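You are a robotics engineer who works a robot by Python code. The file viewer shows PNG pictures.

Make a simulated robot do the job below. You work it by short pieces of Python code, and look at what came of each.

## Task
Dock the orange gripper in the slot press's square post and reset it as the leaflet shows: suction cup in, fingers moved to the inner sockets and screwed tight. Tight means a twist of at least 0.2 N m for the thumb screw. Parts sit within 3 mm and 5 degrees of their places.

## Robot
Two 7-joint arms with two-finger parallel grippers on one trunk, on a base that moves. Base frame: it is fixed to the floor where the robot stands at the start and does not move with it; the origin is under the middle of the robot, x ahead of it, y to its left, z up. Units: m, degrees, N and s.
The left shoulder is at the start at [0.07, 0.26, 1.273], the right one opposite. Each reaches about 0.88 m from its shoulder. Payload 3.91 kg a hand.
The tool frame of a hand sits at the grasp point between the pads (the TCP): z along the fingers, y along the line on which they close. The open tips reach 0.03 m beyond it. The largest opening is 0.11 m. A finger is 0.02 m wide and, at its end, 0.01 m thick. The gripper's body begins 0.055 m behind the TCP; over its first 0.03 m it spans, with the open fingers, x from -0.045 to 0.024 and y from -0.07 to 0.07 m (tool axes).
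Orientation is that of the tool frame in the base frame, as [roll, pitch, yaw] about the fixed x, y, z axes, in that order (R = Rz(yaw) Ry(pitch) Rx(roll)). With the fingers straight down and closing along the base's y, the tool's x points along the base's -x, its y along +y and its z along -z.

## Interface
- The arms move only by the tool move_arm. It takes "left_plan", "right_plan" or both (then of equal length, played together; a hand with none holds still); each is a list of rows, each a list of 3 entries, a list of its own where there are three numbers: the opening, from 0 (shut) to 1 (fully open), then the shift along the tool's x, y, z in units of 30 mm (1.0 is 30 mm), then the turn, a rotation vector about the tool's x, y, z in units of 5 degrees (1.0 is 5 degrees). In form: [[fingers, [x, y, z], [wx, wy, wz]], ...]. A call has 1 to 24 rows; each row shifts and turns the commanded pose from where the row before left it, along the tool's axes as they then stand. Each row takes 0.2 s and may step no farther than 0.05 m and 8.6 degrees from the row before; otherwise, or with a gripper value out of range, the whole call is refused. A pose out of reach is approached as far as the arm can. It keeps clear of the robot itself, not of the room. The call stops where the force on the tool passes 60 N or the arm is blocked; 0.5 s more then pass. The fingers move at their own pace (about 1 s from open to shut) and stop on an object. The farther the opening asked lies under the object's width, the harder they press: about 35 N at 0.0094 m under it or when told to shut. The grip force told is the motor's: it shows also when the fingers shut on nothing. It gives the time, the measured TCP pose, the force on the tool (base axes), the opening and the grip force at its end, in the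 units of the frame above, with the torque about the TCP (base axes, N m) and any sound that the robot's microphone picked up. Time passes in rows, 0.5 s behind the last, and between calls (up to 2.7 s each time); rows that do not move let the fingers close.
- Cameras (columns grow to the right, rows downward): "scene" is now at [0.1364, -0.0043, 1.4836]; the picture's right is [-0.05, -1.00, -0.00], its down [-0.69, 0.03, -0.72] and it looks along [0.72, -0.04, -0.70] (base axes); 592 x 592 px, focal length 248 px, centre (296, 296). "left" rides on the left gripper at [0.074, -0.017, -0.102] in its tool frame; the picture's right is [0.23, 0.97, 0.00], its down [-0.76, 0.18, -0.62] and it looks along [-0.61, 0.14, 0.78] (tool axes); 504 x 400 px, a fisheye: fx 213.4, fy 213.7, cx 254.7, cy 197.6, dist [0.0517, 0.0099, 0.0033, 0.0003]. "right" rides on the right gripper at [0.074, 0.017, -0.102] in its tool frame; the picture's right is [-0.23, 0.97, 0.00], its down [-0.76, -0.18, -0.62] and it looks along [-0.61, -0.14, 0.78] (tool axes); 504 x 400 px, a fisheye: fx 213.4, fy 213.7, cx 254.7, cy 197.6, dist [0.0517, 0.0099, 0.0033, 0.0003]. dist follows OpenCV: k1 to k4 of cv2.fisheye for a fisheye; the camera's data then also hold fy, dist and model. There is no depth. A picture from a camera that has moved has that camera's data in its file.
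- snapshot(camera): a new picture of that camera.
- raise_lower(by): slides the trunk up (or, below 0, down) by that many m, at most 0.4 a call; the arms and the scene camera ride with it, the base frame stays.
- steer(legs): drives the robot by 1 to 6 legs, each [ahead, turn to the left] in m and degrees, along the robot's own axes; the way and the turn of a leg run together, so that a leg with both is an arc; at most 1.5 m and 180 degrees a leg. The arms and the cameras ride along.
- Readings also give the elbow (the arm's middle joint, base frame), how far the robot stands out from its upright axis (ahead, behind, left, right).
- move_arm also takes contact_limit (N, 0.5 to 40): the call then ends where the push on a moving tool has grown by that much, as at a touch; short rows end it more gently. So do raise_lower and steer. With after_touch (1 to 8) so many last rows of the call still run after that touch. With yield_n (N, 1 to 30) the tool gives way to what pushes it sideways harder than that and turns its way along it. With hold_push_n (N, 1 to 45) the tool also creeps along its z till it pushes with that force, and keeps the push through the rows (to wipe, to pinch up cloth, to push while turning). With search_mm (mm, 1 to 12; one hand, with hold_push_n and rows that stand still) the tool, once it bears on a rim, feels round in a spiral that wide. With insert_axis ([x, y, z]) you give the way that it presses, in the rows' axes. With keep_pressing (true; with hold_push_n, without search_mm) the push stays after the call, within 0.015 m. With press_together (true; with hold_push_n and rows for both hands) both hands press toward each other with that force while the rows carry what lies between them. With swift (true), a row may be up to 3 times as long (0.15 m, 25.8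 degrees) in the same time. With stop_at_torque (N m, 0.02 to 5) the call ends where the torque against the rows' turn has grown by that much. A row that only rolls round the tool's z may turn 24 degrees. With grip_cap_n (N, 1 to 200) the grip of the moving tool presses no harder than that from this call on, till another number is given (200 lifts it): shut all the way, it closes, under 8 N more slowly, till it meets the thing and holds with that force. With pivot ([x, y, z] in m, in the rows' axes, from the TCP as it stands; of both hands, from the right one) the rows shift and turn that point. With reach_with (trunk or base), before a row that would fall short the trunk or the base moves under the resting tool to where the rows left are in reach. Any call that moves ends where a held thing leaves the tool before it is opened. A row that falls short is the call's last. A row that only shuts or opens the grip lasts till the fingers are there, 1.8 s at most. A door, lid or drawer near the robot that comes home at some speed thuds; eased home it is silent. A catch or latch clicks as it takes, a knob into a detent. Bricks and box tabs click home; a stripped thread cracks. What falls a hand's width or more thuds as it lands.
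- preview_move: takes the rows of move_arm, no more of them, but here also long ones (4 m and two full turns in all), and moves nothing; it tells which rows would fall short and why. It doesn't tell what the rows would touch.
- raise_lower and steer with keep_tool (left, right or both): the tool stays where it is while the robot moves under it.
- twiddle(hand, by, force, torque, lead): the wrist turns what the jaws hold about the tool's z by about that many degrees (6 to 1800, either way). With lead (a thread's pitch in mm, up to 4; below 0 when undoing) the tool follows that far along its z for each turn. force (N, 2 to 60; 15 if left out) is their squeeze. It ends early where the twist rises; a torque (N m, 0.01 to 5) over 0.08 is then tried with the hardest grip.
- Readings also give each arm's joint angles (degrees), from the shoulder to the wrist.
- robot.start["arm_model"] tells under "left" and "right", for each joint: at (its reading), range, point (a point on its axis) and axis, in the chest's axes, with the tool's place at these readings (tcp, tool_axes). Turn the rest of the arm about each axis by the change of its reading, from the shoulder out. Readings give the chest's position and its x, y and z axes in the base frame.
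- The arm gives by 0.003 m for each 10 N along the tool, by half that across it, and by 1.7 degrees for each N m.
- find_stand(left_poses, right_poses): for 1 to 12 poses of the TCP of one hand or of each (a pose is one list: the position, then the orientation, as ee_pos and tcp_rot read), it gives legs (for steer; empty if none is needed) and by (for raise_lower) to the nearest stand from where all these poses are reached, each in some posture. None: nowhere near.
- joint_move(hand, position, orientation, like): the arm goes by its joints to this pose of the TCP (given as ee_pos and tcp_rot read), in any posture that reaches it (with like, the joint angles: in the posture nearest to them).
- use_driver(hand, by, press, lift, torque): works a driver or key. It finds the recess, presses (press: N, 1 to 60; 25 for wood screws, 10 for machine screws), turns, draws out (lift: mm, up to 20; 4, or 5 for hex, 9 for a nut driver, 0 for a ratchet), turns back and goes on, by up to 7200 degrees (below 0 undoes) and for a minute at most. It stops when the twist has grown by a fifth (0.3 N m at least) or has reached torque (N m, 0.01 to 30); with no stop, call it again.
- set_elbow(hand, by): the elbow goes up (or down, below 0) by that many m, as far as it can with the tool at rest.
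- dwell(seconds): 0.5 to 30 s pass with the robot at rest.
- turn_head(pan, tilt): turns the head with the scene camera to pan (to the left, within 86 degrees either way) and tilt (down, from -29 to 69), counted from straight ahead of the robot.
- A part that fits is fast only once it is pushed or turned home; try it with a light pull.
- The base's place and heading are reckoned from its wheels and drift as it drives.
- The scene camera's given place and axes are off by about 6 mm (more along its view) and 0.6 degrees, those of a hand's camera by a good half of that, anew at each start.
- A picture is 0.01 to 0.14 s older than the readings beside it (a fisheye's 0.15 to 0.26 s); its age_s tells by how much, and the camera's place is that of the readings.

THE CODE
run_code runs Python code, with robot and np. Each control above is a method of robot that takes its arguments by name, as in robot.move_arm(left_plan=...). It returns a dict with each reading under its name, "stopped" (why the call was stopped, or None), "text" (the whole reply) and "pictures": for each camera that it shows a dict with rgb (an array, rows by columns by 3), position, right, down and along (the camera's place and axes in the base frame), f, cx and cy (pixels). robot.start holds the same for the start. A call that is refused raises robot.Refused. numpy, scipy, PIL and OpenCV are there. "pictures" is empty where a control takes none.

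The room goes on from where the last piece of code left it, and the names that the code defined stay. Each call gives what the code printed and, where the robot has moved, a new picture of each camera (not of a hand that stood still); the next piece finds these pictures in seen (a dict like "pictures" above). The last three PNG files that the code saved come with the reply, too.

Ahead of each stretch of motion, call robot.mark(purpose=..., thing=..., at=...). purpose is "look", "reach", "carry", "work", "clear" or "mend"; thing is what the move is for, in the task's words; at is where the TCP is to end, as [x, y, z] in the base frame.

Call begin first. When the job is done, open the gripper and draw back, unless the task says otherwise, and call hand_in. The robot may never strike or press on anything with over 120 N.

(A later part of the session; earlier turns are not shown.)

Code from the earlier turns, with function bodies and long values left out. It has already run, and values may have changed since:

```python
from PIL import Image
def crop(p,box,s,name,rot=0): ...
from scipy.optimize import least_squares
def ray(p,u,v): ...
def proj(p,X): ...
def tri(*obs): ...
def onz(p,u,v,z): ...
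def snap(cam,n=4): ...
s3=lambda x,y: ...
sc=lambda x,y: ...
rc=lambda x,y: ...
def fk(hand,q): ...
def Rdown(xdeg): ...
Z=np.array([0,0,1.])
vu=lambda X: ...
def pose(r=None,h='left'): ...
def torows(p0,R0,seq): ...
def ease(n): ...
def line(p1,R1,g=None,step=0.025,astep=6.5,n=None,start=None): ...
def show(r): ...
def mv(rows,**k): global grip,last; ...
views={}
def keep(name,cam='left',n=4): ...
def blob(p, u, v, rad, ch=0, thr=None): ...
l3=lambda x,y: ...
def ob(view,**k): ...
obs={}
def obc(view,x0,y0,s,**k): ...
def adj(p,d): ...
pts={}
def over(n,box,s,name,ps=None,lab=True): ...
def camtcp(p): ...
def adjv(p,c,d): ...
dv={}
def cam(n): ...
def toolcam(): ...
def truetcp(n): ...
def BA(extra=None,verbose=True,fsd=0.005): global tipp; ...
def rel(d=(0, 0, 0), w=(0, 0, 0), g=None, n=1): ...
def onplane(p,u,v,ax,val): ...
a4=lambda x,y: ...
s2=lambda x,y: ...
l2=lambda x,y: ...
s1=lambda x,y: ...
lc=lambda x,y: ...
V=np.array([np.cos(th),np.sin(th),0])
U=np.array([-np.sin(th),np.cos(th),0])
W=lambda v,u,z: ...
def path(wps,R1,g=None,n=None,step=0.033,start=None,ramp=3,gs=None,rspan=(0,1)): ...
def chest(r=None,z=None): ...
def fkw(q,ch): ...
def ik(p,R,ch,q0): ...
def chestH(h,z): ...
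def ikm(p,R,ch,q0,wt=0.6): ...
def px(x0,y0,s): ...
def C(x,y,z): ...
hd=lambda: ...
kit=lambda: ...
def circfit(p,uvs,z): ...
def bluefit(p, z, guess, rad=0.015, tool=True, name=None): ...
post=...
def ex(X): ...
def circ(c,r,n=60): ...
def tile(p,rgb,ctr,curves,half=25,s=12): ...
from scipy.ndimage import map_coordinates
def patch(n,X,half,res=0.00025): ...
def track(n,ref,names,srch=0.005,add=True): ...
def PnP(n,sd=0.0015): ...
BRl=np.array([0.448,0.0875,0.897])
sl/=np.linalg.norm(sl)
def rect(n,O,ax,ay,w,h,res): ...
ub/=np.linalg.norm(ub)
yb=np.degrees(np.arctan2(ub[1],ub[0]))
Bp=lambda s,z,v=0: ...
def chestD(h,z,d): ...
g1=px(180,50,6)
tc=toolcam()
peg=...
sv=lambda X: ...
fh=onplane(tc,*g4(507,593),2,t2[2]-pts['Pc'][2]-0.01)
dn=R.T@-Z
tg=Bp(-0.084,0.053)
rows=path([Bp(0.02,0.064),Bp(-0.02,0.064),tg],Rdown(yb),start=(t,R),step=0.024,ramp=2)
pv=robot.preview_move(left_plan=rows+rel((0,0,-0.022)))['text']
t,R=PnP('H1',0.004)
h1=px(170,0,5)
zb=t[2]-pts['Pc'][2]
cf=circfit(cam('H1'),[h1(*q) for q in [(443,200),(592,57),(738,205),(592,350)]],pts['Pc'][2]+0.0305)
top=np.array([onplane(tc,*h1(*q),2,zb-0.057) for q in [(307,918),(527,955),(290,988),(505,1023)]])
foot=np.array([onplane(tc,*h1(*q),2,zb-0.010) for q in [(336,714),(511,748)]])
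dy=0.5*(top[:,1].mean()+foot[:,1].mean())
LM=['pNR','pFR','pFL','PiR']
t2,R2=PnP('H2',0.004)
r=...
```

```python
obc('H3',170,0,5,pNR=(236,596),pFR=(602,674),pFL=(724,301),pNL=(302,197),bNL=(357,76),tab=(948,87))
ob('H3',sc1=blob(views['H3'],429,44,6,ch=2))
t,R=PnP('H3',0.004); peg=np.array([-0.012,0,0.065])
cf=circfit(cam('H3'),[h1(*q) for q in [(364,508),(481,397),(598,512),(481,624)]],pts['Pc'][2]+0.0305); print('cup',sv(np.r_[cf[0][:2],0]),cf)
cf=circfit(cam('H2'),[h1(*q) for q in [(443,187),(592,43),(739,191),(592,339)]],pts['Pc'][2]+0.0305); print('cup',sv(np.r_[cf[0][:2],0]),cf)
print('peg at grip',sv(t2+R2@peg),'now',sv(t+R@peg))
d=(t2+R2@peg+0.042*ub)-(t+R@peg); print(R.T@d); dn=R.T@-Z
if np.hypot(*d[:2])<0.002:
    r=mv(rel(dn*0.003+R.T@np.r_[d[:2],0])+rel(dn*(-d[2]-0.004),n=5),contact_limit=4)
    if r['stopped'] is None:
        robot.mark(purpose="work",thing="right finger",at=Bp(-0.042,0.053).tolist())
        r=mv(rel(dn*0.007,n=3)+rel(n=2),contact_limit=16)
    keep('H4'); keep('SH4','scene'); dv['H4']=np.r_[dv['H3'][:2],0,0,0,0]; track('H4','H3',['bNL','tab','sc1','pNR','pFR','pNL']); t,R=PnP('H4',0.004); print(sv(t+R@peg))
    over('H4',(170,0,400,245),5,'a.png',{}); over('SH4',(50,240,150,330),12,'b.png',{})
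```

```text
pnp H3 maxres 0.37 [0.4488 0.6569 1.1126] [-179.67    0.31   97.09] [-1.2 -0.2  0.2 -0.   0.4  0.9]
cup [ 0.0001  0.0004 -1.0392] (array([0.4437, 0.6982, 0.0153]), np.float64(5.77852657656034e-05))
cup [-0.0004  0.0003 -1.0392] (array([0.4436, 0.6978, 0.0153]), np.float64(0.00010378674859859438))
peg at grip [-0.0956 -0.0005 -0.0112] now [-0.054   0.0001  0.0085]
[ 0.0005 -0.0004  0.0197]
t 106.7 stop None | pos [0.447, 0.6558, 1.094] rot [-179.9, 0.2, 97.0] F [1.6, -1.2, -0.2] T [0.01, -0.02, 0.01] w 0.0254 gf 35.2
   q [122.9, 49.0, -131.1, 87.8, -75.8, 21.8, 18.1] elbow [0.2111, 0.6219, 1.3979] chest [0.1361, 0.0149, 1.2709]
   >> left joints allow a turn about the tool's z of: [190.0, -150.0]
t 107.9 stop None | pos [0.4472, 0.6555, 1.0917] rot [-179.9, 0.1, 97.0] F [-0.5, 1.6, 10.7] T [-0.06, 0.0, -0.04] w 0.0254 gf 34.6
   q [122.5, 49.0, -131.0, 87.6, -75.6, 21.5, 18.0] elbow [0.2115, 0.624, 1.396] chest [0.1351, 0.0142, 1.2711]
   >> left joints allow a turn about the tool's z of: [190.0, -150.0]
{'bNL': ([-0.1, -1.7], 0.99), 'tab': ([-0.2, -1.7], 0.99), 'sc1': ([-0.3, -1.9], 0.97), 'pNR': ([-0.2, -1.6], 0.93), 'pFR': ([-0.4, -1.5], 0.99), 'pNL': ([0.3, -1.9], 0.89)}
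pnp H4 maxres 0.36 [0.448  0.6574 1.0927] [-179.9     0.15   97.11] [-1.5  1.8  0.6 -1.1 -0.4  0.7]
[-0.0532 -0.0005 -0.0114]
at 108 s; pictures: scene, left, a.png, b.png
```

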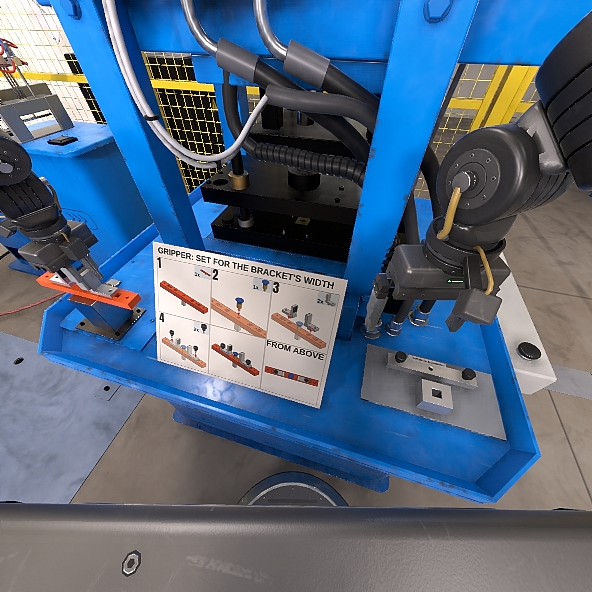

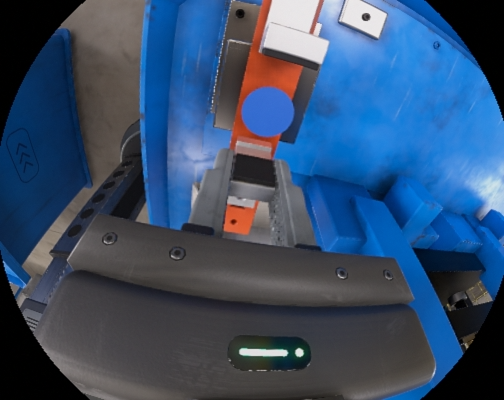

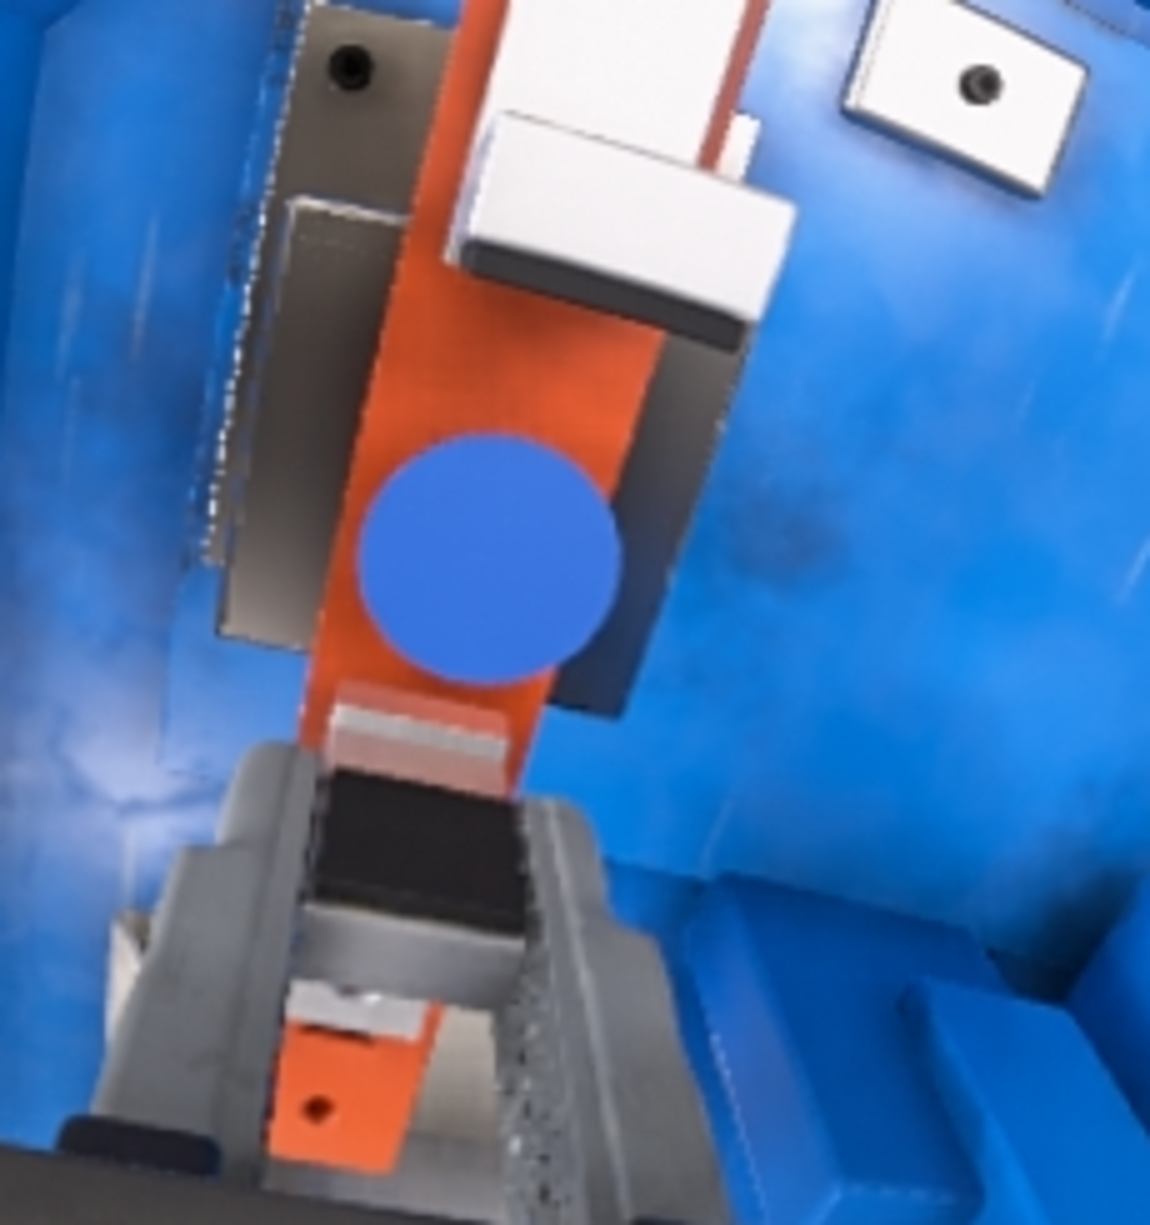

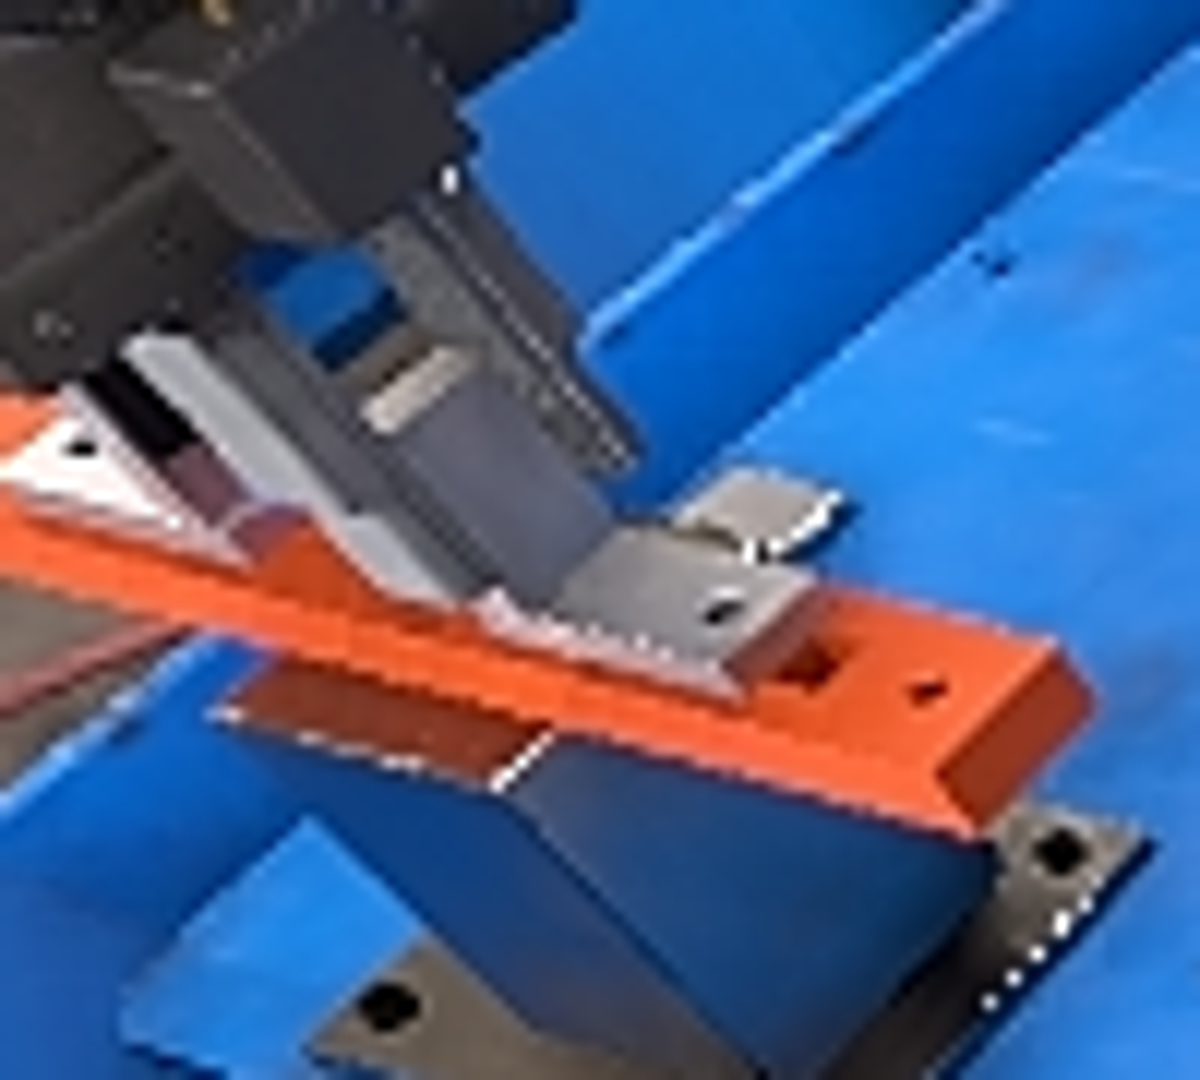

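```python
robot.mark(purpose="clear",thing="right finger",at=Bp(-0.06,0.098).tolist())
r=mv(rel(-dn*0.005,n=2)+rel(g=0.34,n=2))
r=mv(rel((0,0,-0.010))+rel((-0.012,0,-0.026),n=2)+rel((-0.008,0,-0.008)))
keep('H5'); keep('SH5','scene'); dv['H5']=np.r_[dv['H4'][:2],0,0,0,0]; track('H5','H3',['tab','sc1','pNR','pFR','pNL']); t,R=PnP('H5',0.004)
over('H5',(170,0,400,245),5,'a.png',{})
assert t[2]>1.132
robot.mark(purpose="reach",thing="thumb screw",at=[0.6479,-0.196,0.959])
last=robot.steer(legs=[[-0.065,0]]); show(last)
rows=path([W(0.42,0.43,1.115),C(0.375,0.005,1.045)],Rdown(104),g=0.32,step=0.036)
pv=robot.preview_move(left_plan=rows)['text']; print(pv)
if pv.startswith('every') and last['stopped'] is None:
    r=mv(rows); e=np.array(r['left_elbow']); print('elbow',vu(e),np.hypot(e[0]-0.078,e[1]+0.01))
    if e[2]<1.43 and np.hypot(e[0]-0.078,e[1]+0.01)<0.495 and r['stopped'] is None:
        last=robot.steer(legs=[[0,-42]]); show(last); keep('I0'); print(hd())
        over('I0',(290,0,470,220),6,'b.png',kit())
        rows=path([pts['sR']+[0,0,0.052]],Rdown(98.4),step=0.032)
        print(robot.preview_move(left_plan=rows+rel((0,0,0.04)))['text'])
```

```text
t 109.0 stop None | pos [0.4475, 0.6555, 1.0918] rot [-179.8, 0.2, 97.0] F [-0.7, 0.5, -0.3] T [-0.04, -0.03, 0.01] w 0.0374 gf 0.1
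   q [122.6, 49.1, -130.9, 87.8, -75.8, 21.5, 18.1] elbow [0.2126, 0.6216, 1.3957] chest [0.1372, 0.0158, 1.2708]
   >> left joints allow a turn about the tool's z of: [190.0, -150.0]
t 110.4 stop None | pos [0.449, 0.6359, 1.1361] rot [-179.9, 0.1, 97.0] F [0.4, 0.0, -0.1] T [-0.01, 0.01, 0.02] w 0.0374 gf 0.2
   q [128.2, 47.1, -131.6, 90.3, -78.2, 25.1, 20.8] elbow [0.2071, 0.6142, 1.4256] chest [0.1364, 0.0161, 1.2727]
   >> left joints allow a turn about the tool's z of: [190.0, -150.0]
{'tab': ([-0.0, -1.7], 0.76), 'sc1': ([-0.6, -1.2], 0.98), 'pNR': ([-4.4, -0.4], 0.76), 'pFR': ([0.0, -0.1], 0.99), 'pNL': ([-0.8, -0.4], 0.78)}
pnp H5 maxres 0.17 [0.4508 0.6381 1.1362] [-179.91    0.18   97.12] [-1.5  2.1  0.4  0.9 -0.6  1.7]
t 112.0 stop None | pos [0.3918, 0.6129, 1.1347] rot [-179.8, 0.2, 97.1] F [-0.7, 0.5, -0.6] T [-0.02, 0.04, 0.0] w 0.0374 gf 0.0
   q [128.2, 47.1, -131.6, 90.3, -78.2, 25.1, 20.7] elbow [0.1507, 0.5855, 1.4273] chest [0.0793, -0.0082, 1.2729]
len 0.495 rows 16 max step 0.0381
every row is in reach
t 115.8 stop None | pos [0.4223, 0.1386, 1.0469] rot [-180.0, 0.1, 103.8] F [-0.2, -0.3, 0.1] T [0.01, 0.03, -0.01] w 0.0343 gf 0.1
   q [113.1, -2.2, -107.9, 118.7, -62.7, 11.6, 111.1] elbow [0.3793, 0.3534, 1.4094] chest [0.0771, -0.0091, 1.2724]
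   >> left joints allow a turn about the tool's z of: [290.0, -60.0]
elbow [0.4269 0.2942 1.4094] 0.4720606422907972
t 118.3 stop None | pos [0.4317, -0.1261, 1.0456] rot [-179.9, 0.0, 62.2] F [-0.1, 0.7, 0.3] T [0.0, 0.0, 0.0] w 0.0343 gf 0.0
   q [113.0, -2.3, -107.9, 118.8, -62.8, 11.4, 111.3] elbow [0.544, 0.0597, 1.411] chest [0.0772, -0.0086, 1.273]
-18.924179831819785
len 0.232 rows 10 max step 0.0332
every row is in reach
at 118 s; pictures: scene, right, left, a.png, b.png
```

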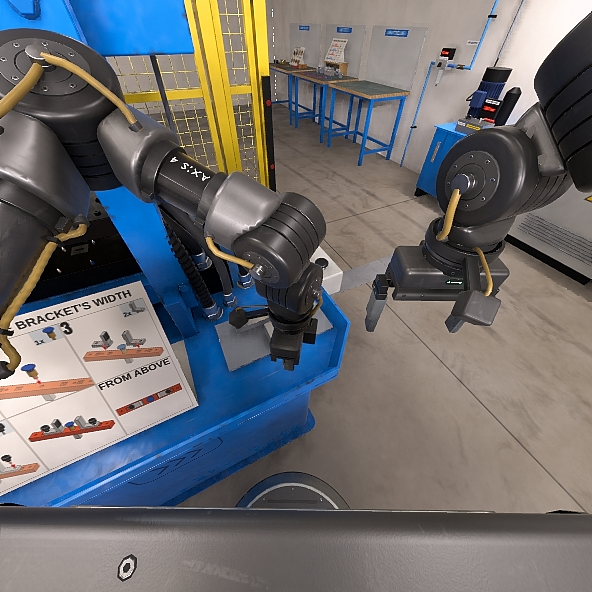

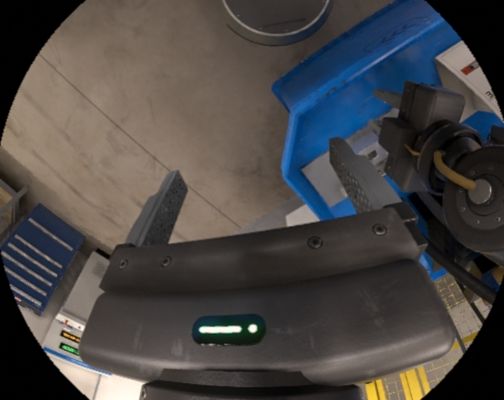

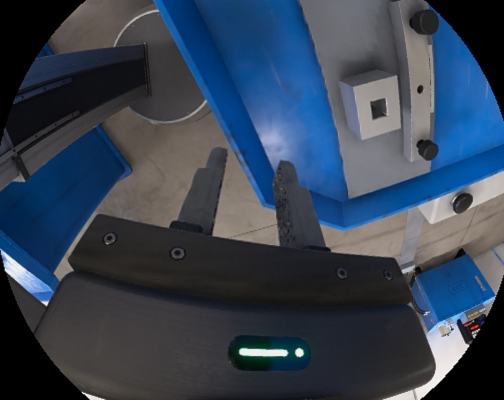

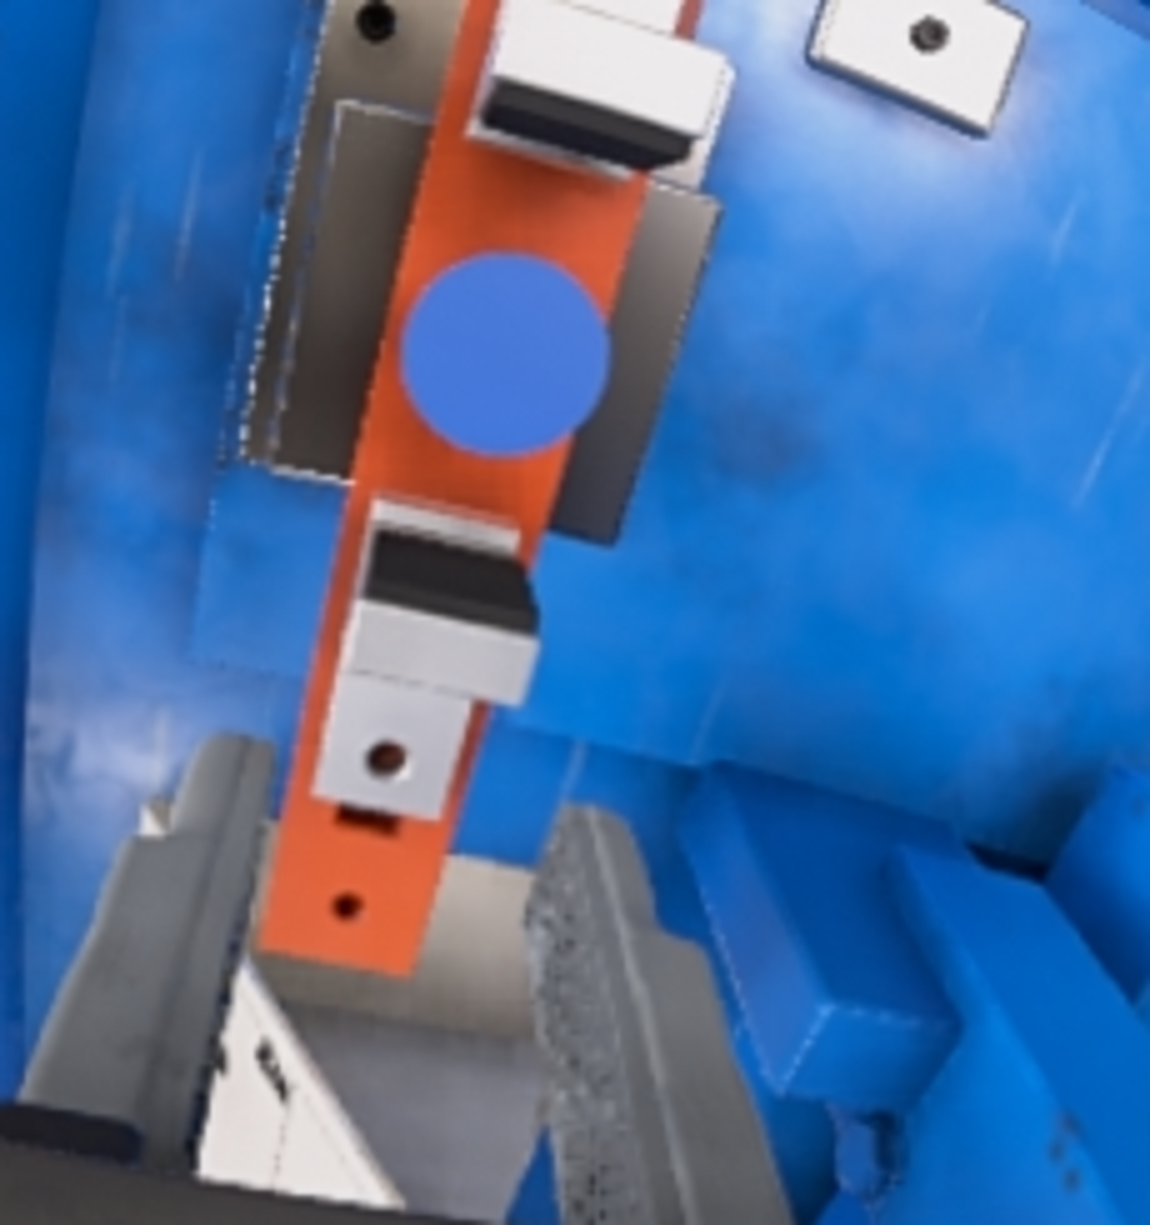

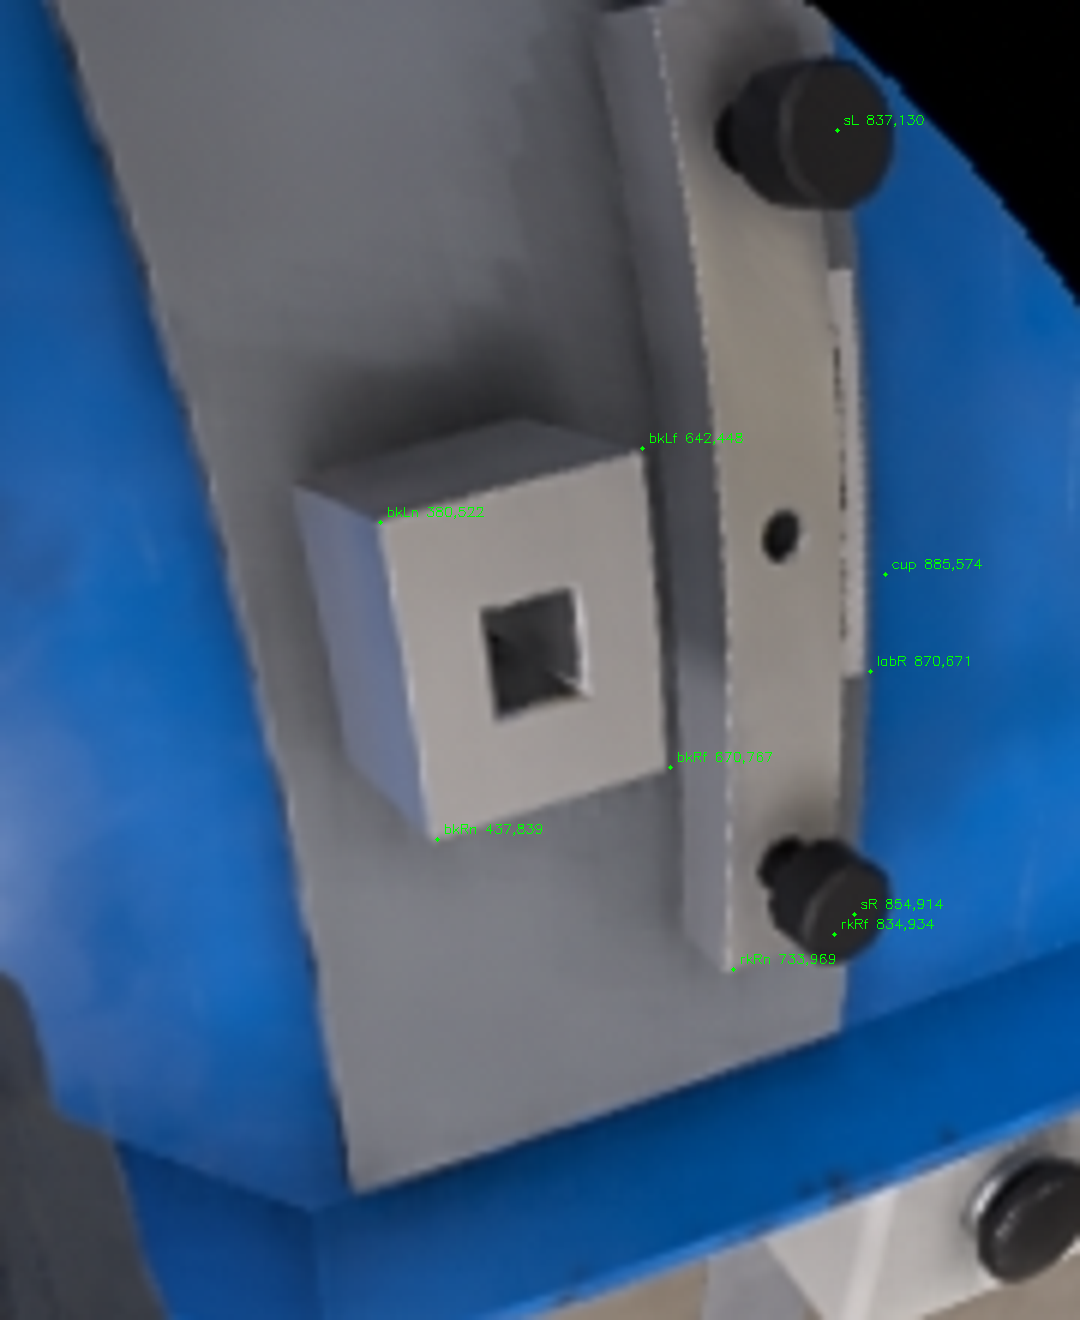

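```python
obc('I0',290,0,6,bkLn=(380,522),bkLf=(642,450),bkRn=(436,841),bkRf=(670,769),rkRn=(731,971),sL=(838,134),sR=(846,919),rkH=(783,536))
r=mv(rows); keep('I1'); keep('SI1','scene')
over('I1',(150,20,340,220),6,'a.png',kit())
```

```text
t 120.7 stop None | pos [0.6504, -0.1957, 0.9977] rot [179.8, 0.0, 98.5] F [0.8, -0.7, 0.1] T [-0.04, -0.02, -0.01] w 0.0343 gf 0.0
   q [101.7, -9.2, -122.3, 60.0, -65.2, 26.5, 99.1] elbow [0.5456, 0.0157, 1.3289] chest [0.076, -0.0098, 1.2725]
   >> left joints allow a turn about the tool's z of: [290.0, -80.0]
at 121 s; pictures: scene, left, a.png
```

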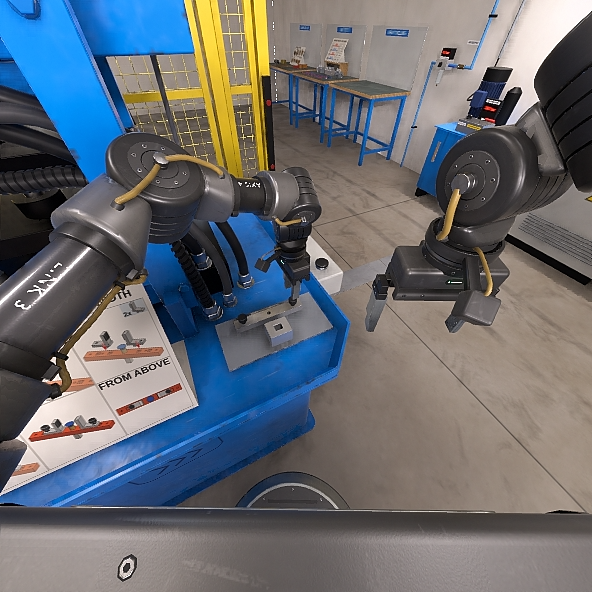

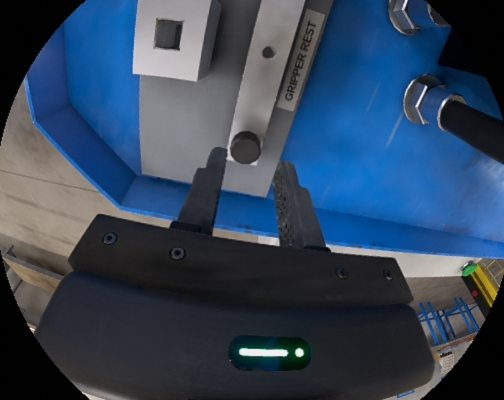

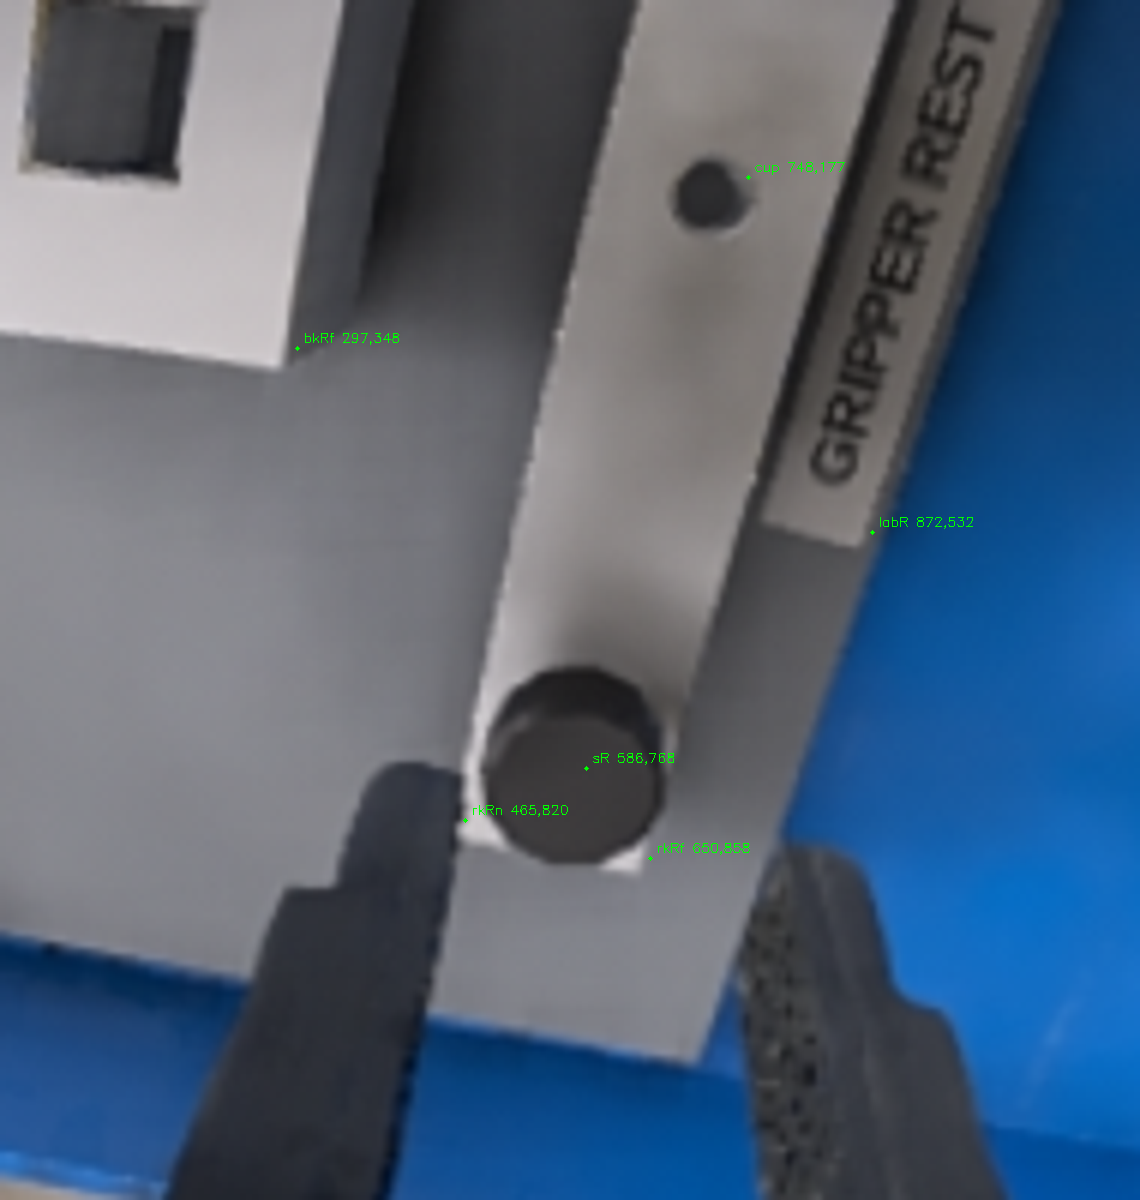

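```python
obc('I1',150,20,6,bkRf=(282,371),labR=(861,550),rkRn=(455,839),rkRf=(638,874),sR=(573,789))
t,R=PnP('I1',0.004); PnP('I0',0.004); print(R.T@(pts['sR']-t))
i1=px(150,20,6); print(circfit(cam('I1'),[i1(*q) for q in [(481,778),(575,713),(666,790),(572,865),(510,838),(645,836)]],0.9445))
k=pts['sR'].copy()
cs=[circ((k[0],k[1],0.9445),0.011),circ((k[0],k[1],0.930),0.011),circ((k[0],k[1],0.920),0.006)]
ims=[tile(cam(n),np.clip(views[n]['rgb']*1.7,0,255).astype(np.uint8),[k[0],k[1],0.937],cs,25,12) for n in('I0','A3','E1','I1')]
Image.fromarray(np.vstack([np.hstack(ims[:2]),np.hstack(ims[2:])])).save('a.png')
a=rect('A3',k-V*0.015+U*0.015,V,-U,0.03,0.03,0.00005); b=rect('E4',pts['sL']-V*0.015+U*0.015,V,-U,0.03,0.03,0.00005)
Image.fromarray(np.clip(np.hstack([a,b])*2.5,0,255).astype(np.uint8)).save('b.png')
# finger thickness
for q in [(815,850),(905,1170),(705,685)]: print(onplane(tc,*g1(*q),0,0.01))
Image.fromarray(rect('B3',BRl+U*0.42+sl*0.145,-U,-sl,0.15,0.13,0.00014)).save('c.png')
```

```text
pnp I1 maxres 0.24 [ 0.6524 -0.1945  0.997 ] [179.84  -0.05  98.47] [ 0.7  3.1 -0.7  0.2  0.2 -0. ]
pnp I0 maxres 0.81 [ 0.4352 -0.1271  1.0459] [179.98   0.    62.46] [ 0.  -0.3  0.1 -0.2 -0.6  5.4]
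[-0.001  -0.0049  0.0524]
(array([ 0.6482, -0.1963,  0.0115]), np.float64(0.0007122266154712883))
[ 0.01    0.0365 -0.0011]
[ 0.01    0.0346 -0.0408]
[0.01  0.03  0.028]
at 121 s; pictures: a.png, b.png, c.png
```

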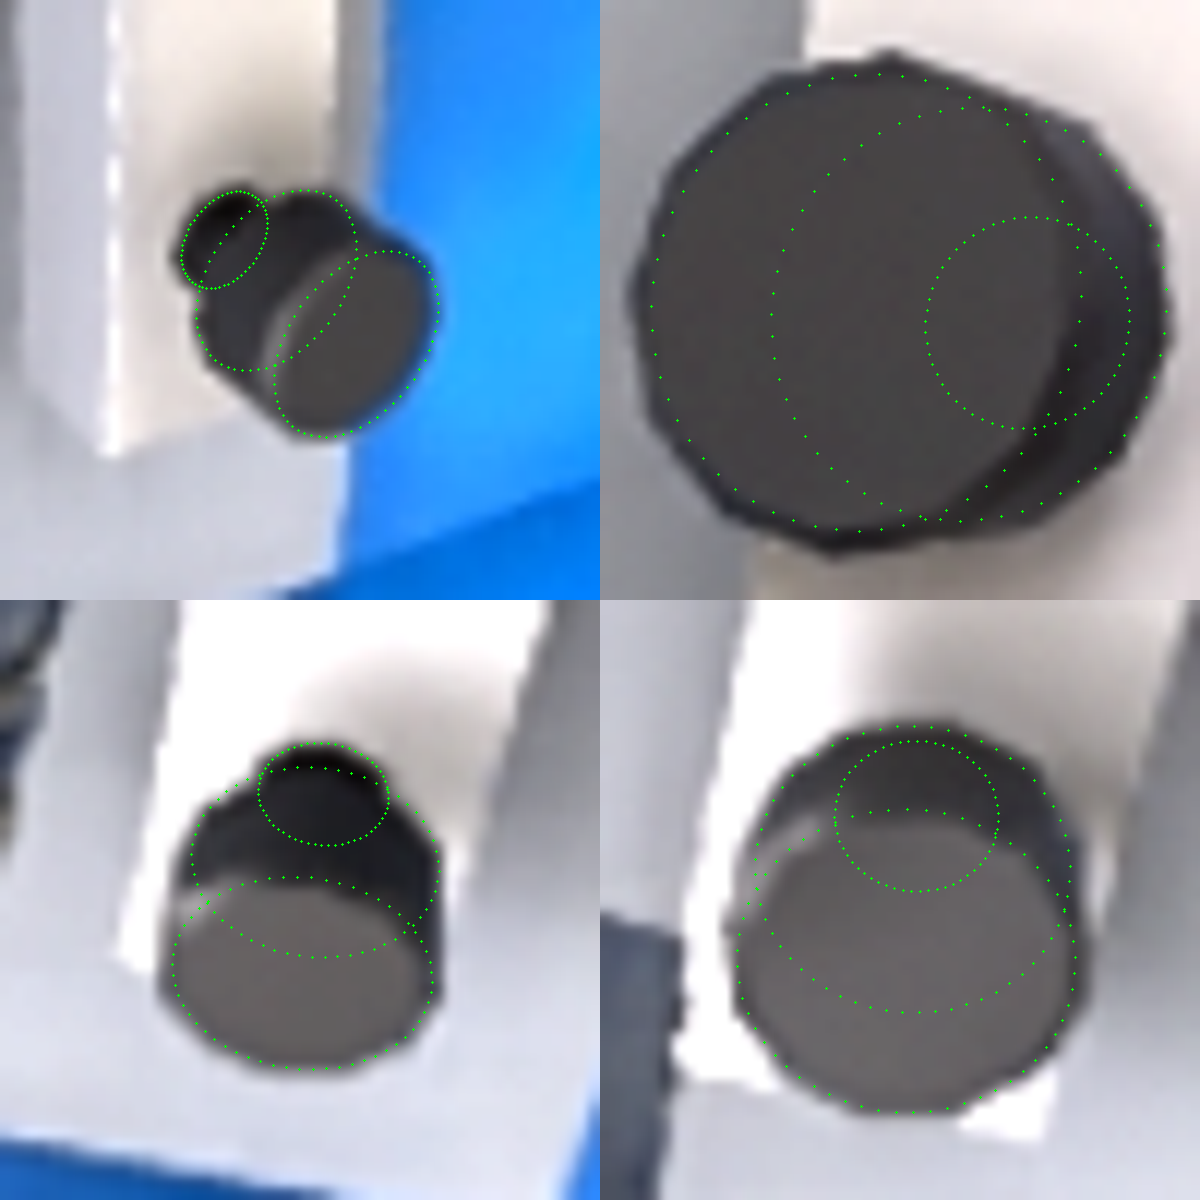

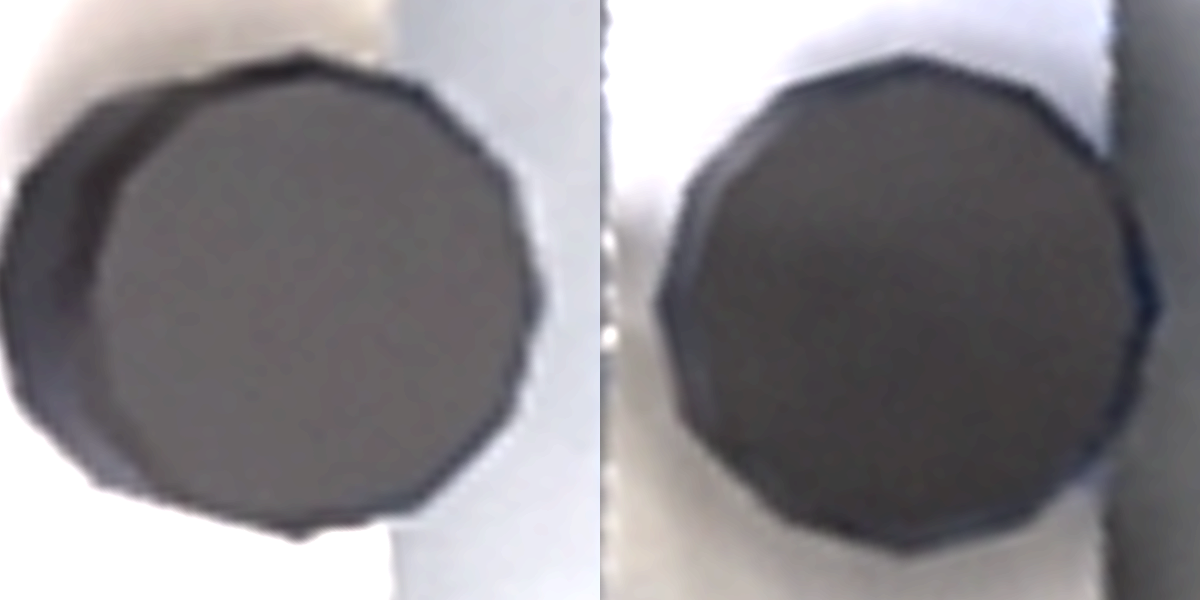

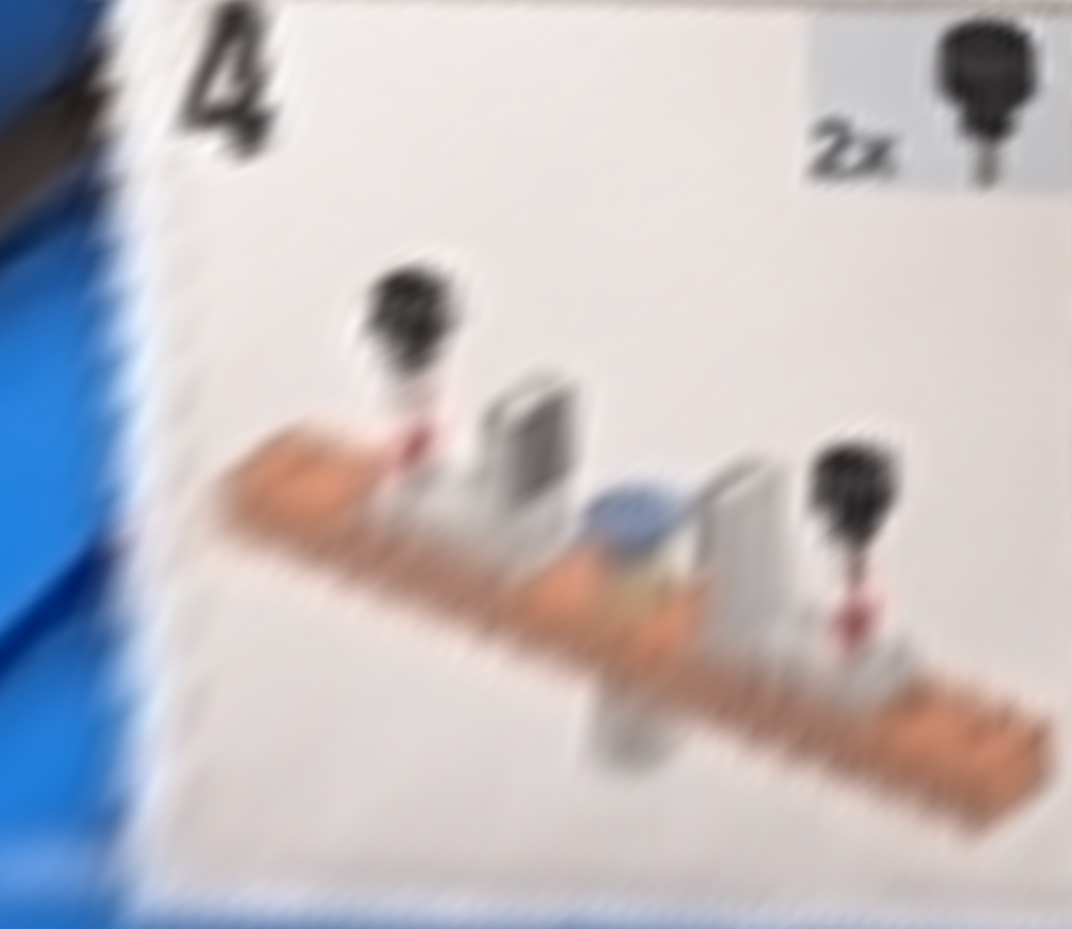

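```python
tg=np.array([0.6480,-0.1962,0.9592])
r=mv(path([tg+[0,0,0.02],tg],Rdown(83.4),g=0.30,start=truetcp('I1'),n=5,ramp=1,rspan=(0,0.8))); keep('I2')
def knobfit(p,ztop,guess=(0,0),r=0.0118,h=0.0135):
    # silhouette fit: hull of the knob's two rims, in the tool frame
    tc=toolcam(); im=p['rgb'].astype(float); c=np.array(guess,float); o=tc['position']
    for it in range(2):
        E=[]
        for a in np.linspace(0,2*np.pi,60,endpoint=False):
            nrm=np.array([np.cos(a),np.sin(a)]); near=nrm@(o[:2]-c-r*nrm)>0; z=ztop+(h if near else 0.001)
            rs=np.linspace(r-0.0025,r+0.0025,41); X=np.c_[c[0]+rs*nrm[0],c[1]+rs*nrm[1],z+0*rs]; uv=proj(tc,X)
            pr=map_coordinates(im.max(2),[uv[:,1],uv[:,0]],order=3); g=np.gradient(pr)
            if g.max()>1.2: E.append(X[g.argmax(),:2])
        E=np.array(E); s=least_squares(lambda q:np.hypot(*(E-q[:2]).T)-q[2],[*c,r],loss='cauchy',f_scale=0.0002); c=s.x[:2]
    return s.x,len(E),np.median(np.abs(s.fun)).round(5)
dv['I2']=np.r_[dv['I1'][:2],0,0,0,0]; track('I2','I1',['bkRf','labR','bkRn']); t,R=PnP('I2',0.004); zk=t[2]-0.9445
print(R.T@(tg-t),zk,knobfit(views['I2'],zk),knobfit(views['I1'],0.0525,(-0.001,-0.005)))
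over('I2',(190,120,320,240),8,'a.png',kit())
```

```text
len 0.039 rows 5 max step 0.0096
t 121.9 stop None | pos [0.6454, -0.1982, 0.9593] rot [-179.9, 0.0, 83.3] F [-0.9, 1.0, 0.8] T [0.03, 0.01, -0.02] w 0.0343 gf 0.1
   q [98.8, -10.3, -126.3, 59.8, -60.1, 25.8, 86.4] elbow [0.5432, 0.0101, 1.3098] chest [0.076, -0.0098, 1.2725]
   >> left joints allow a turn about the tool's z of: [270.0, -100.0]
{'bkRf': ([0.8, 2.2], 0.99), 'labR': ([-0.7, 2.1], 0.98), 'bkRn': ([1.7, 2.6], 0.98)}
pnp I2 maxres 0.27 [ 0.6478 -0.1973  0.9612] [-179.97   -0.02   83.47] [1.1 1.4 1.6 0.6 0.6 4.1]
[0.0011 0.     0.002 ] 0.01665679787581531 (array([ 0.0011, -0.0004,  0.0119]), 60, np.float64(0.0001)) (array([-0.0012, -0.0048,  0.012 ]), 60, np.float64(0.0001))
at 122 s; pictures: scene, left, a.png
```

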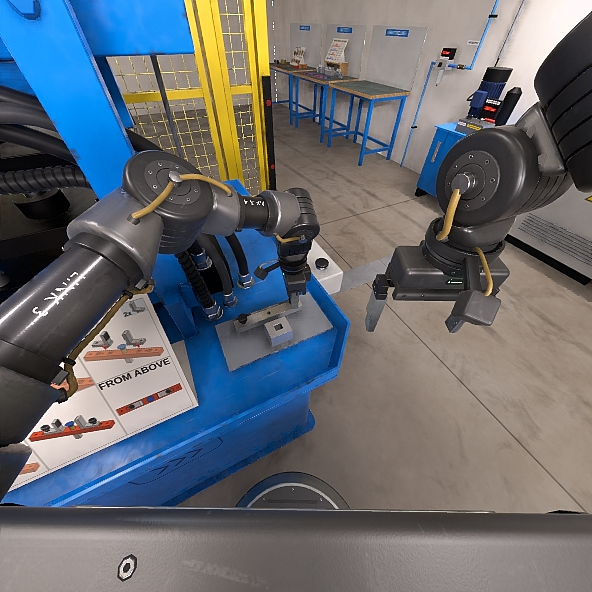

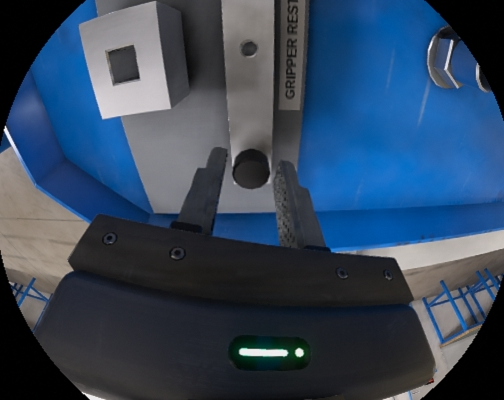

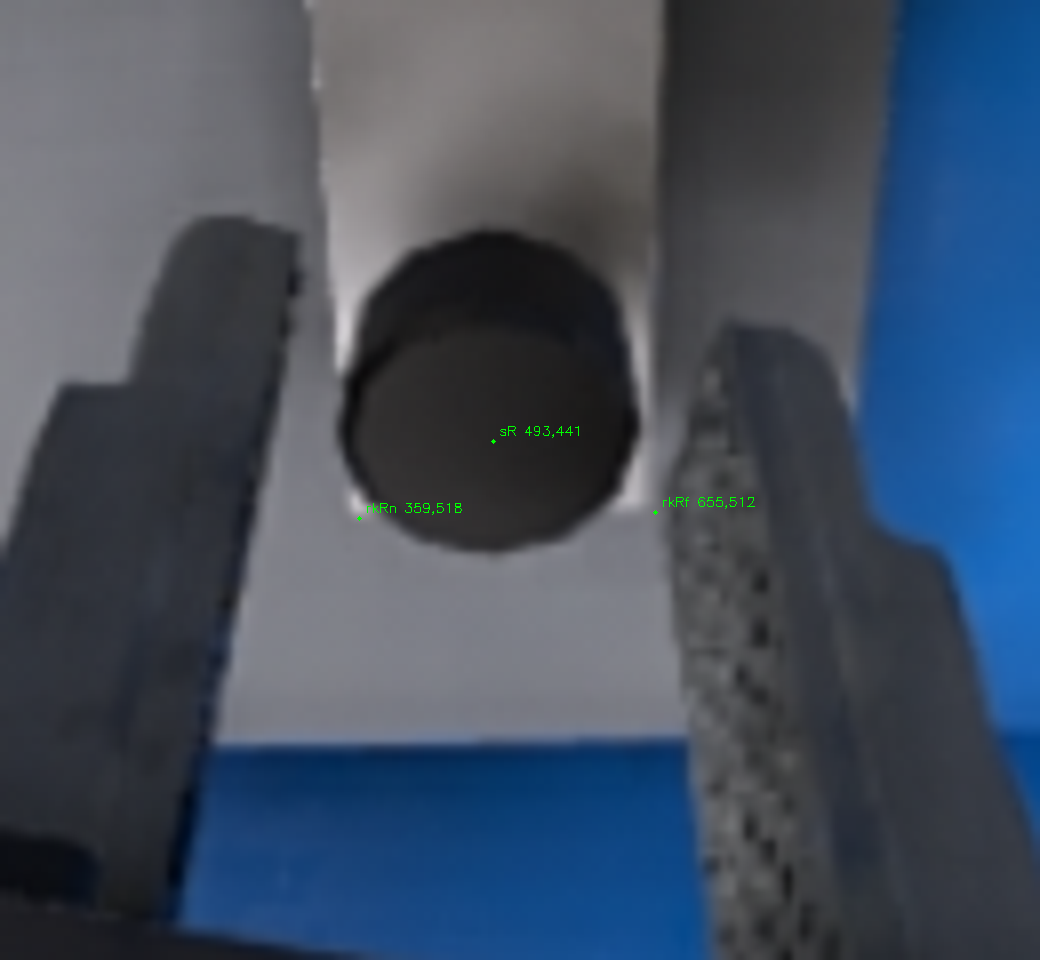

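```python
r=mv(rel((0.001,-0.0003,0.0015))+rel(g=0)+rel(g=0,n=2)); keep('I3'); dv['I3']=np.r_[dv['I2'][:2],0,0,0,0]; track('I3','I2',['bkRf','labR','bkRn']); t3,R3=PnP('I3',0.004); zk=t3[2]-0.9445
print(zk,knobfit(views['I3'],zk),R3.T@(np.array([0.648,-0.1962,0.905])-t3))
if 0.019<r['left_width']<0.026:
    robot.mark(purpose="carry",thing="thumb screw",at=Bp(-0.08,0.055).tolist())
    r=mv(rel(R3.T@Z*0.026,n=6),contact_limit=6); keep('I4'); keep('SI4','scene'); print(knobfit(views['I4'],zk))
    over('I3',(190,120,320,240),8,'a.png',{});over('I4',(190,120,320,240),8,'b.png',{}); over('SI4',(260,260,330,330),14,'c.png',{})
```

```text
t 123.2 stop None | pos [0.6449, -0.197, 0.9574] rot [-179.9, 0.0, 83.3] F [-0.6, 0.6, 0.0] T [-0.02, -0.03, 0.04] w 0.0232 gf 34.7
   q [98.8, -10.0, -126.1, 60.2, -60.0, 25.4, 86.6] elbow [0.5465, 0.0112, 1.3102] chest [0.076, -0.0097, 1.2725]
   >> left joints allow a turn about the tool's z of: [270.0, -100.0]
{'bkRf': ([-0.3, -0.1], 1.0), 'labR': ([1.0, -0.4], 0.99), 'bkRn': ([-1.1, 0.0], 1.0)}
pnp I3 maxres 0.27 [ 0.6476 -0.1958  0.9579] [179.9   -0.02  83.45] [ 1.   1.2 -1.3 -0.1  0.5  2.6]
0.01337755701096599 (array([-0.0007, -0.0001,  0.012 ]), 60, np.float64(0.00014)) [-0.0004  0.0004  0.0529]
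t 124.8 stop None | pos [0.6455, -0.1984, 0.9844] rot [180.0, 0.1, 83.3] F [-0.7, -0.1, -0.7] T [-0.02, 0.01, -0.02] w 0.0232 gf 34.9
   q [101.4, -9.5, -124.6, 61.6, -61.8, 26.6, 86.6] elbow [0.5464, 0.0141, 1.3309] chest [0.0759, -0.0097, 1.2725]
   >> left joints allow a turn about the tool's z of: [270.0, -100.0]
(array([-0.0008, -0.0002,  0.0119]), 59, np.float64(0.00013))
at 125 s; pictures: scene, left, a.png, b.png, c.png
```

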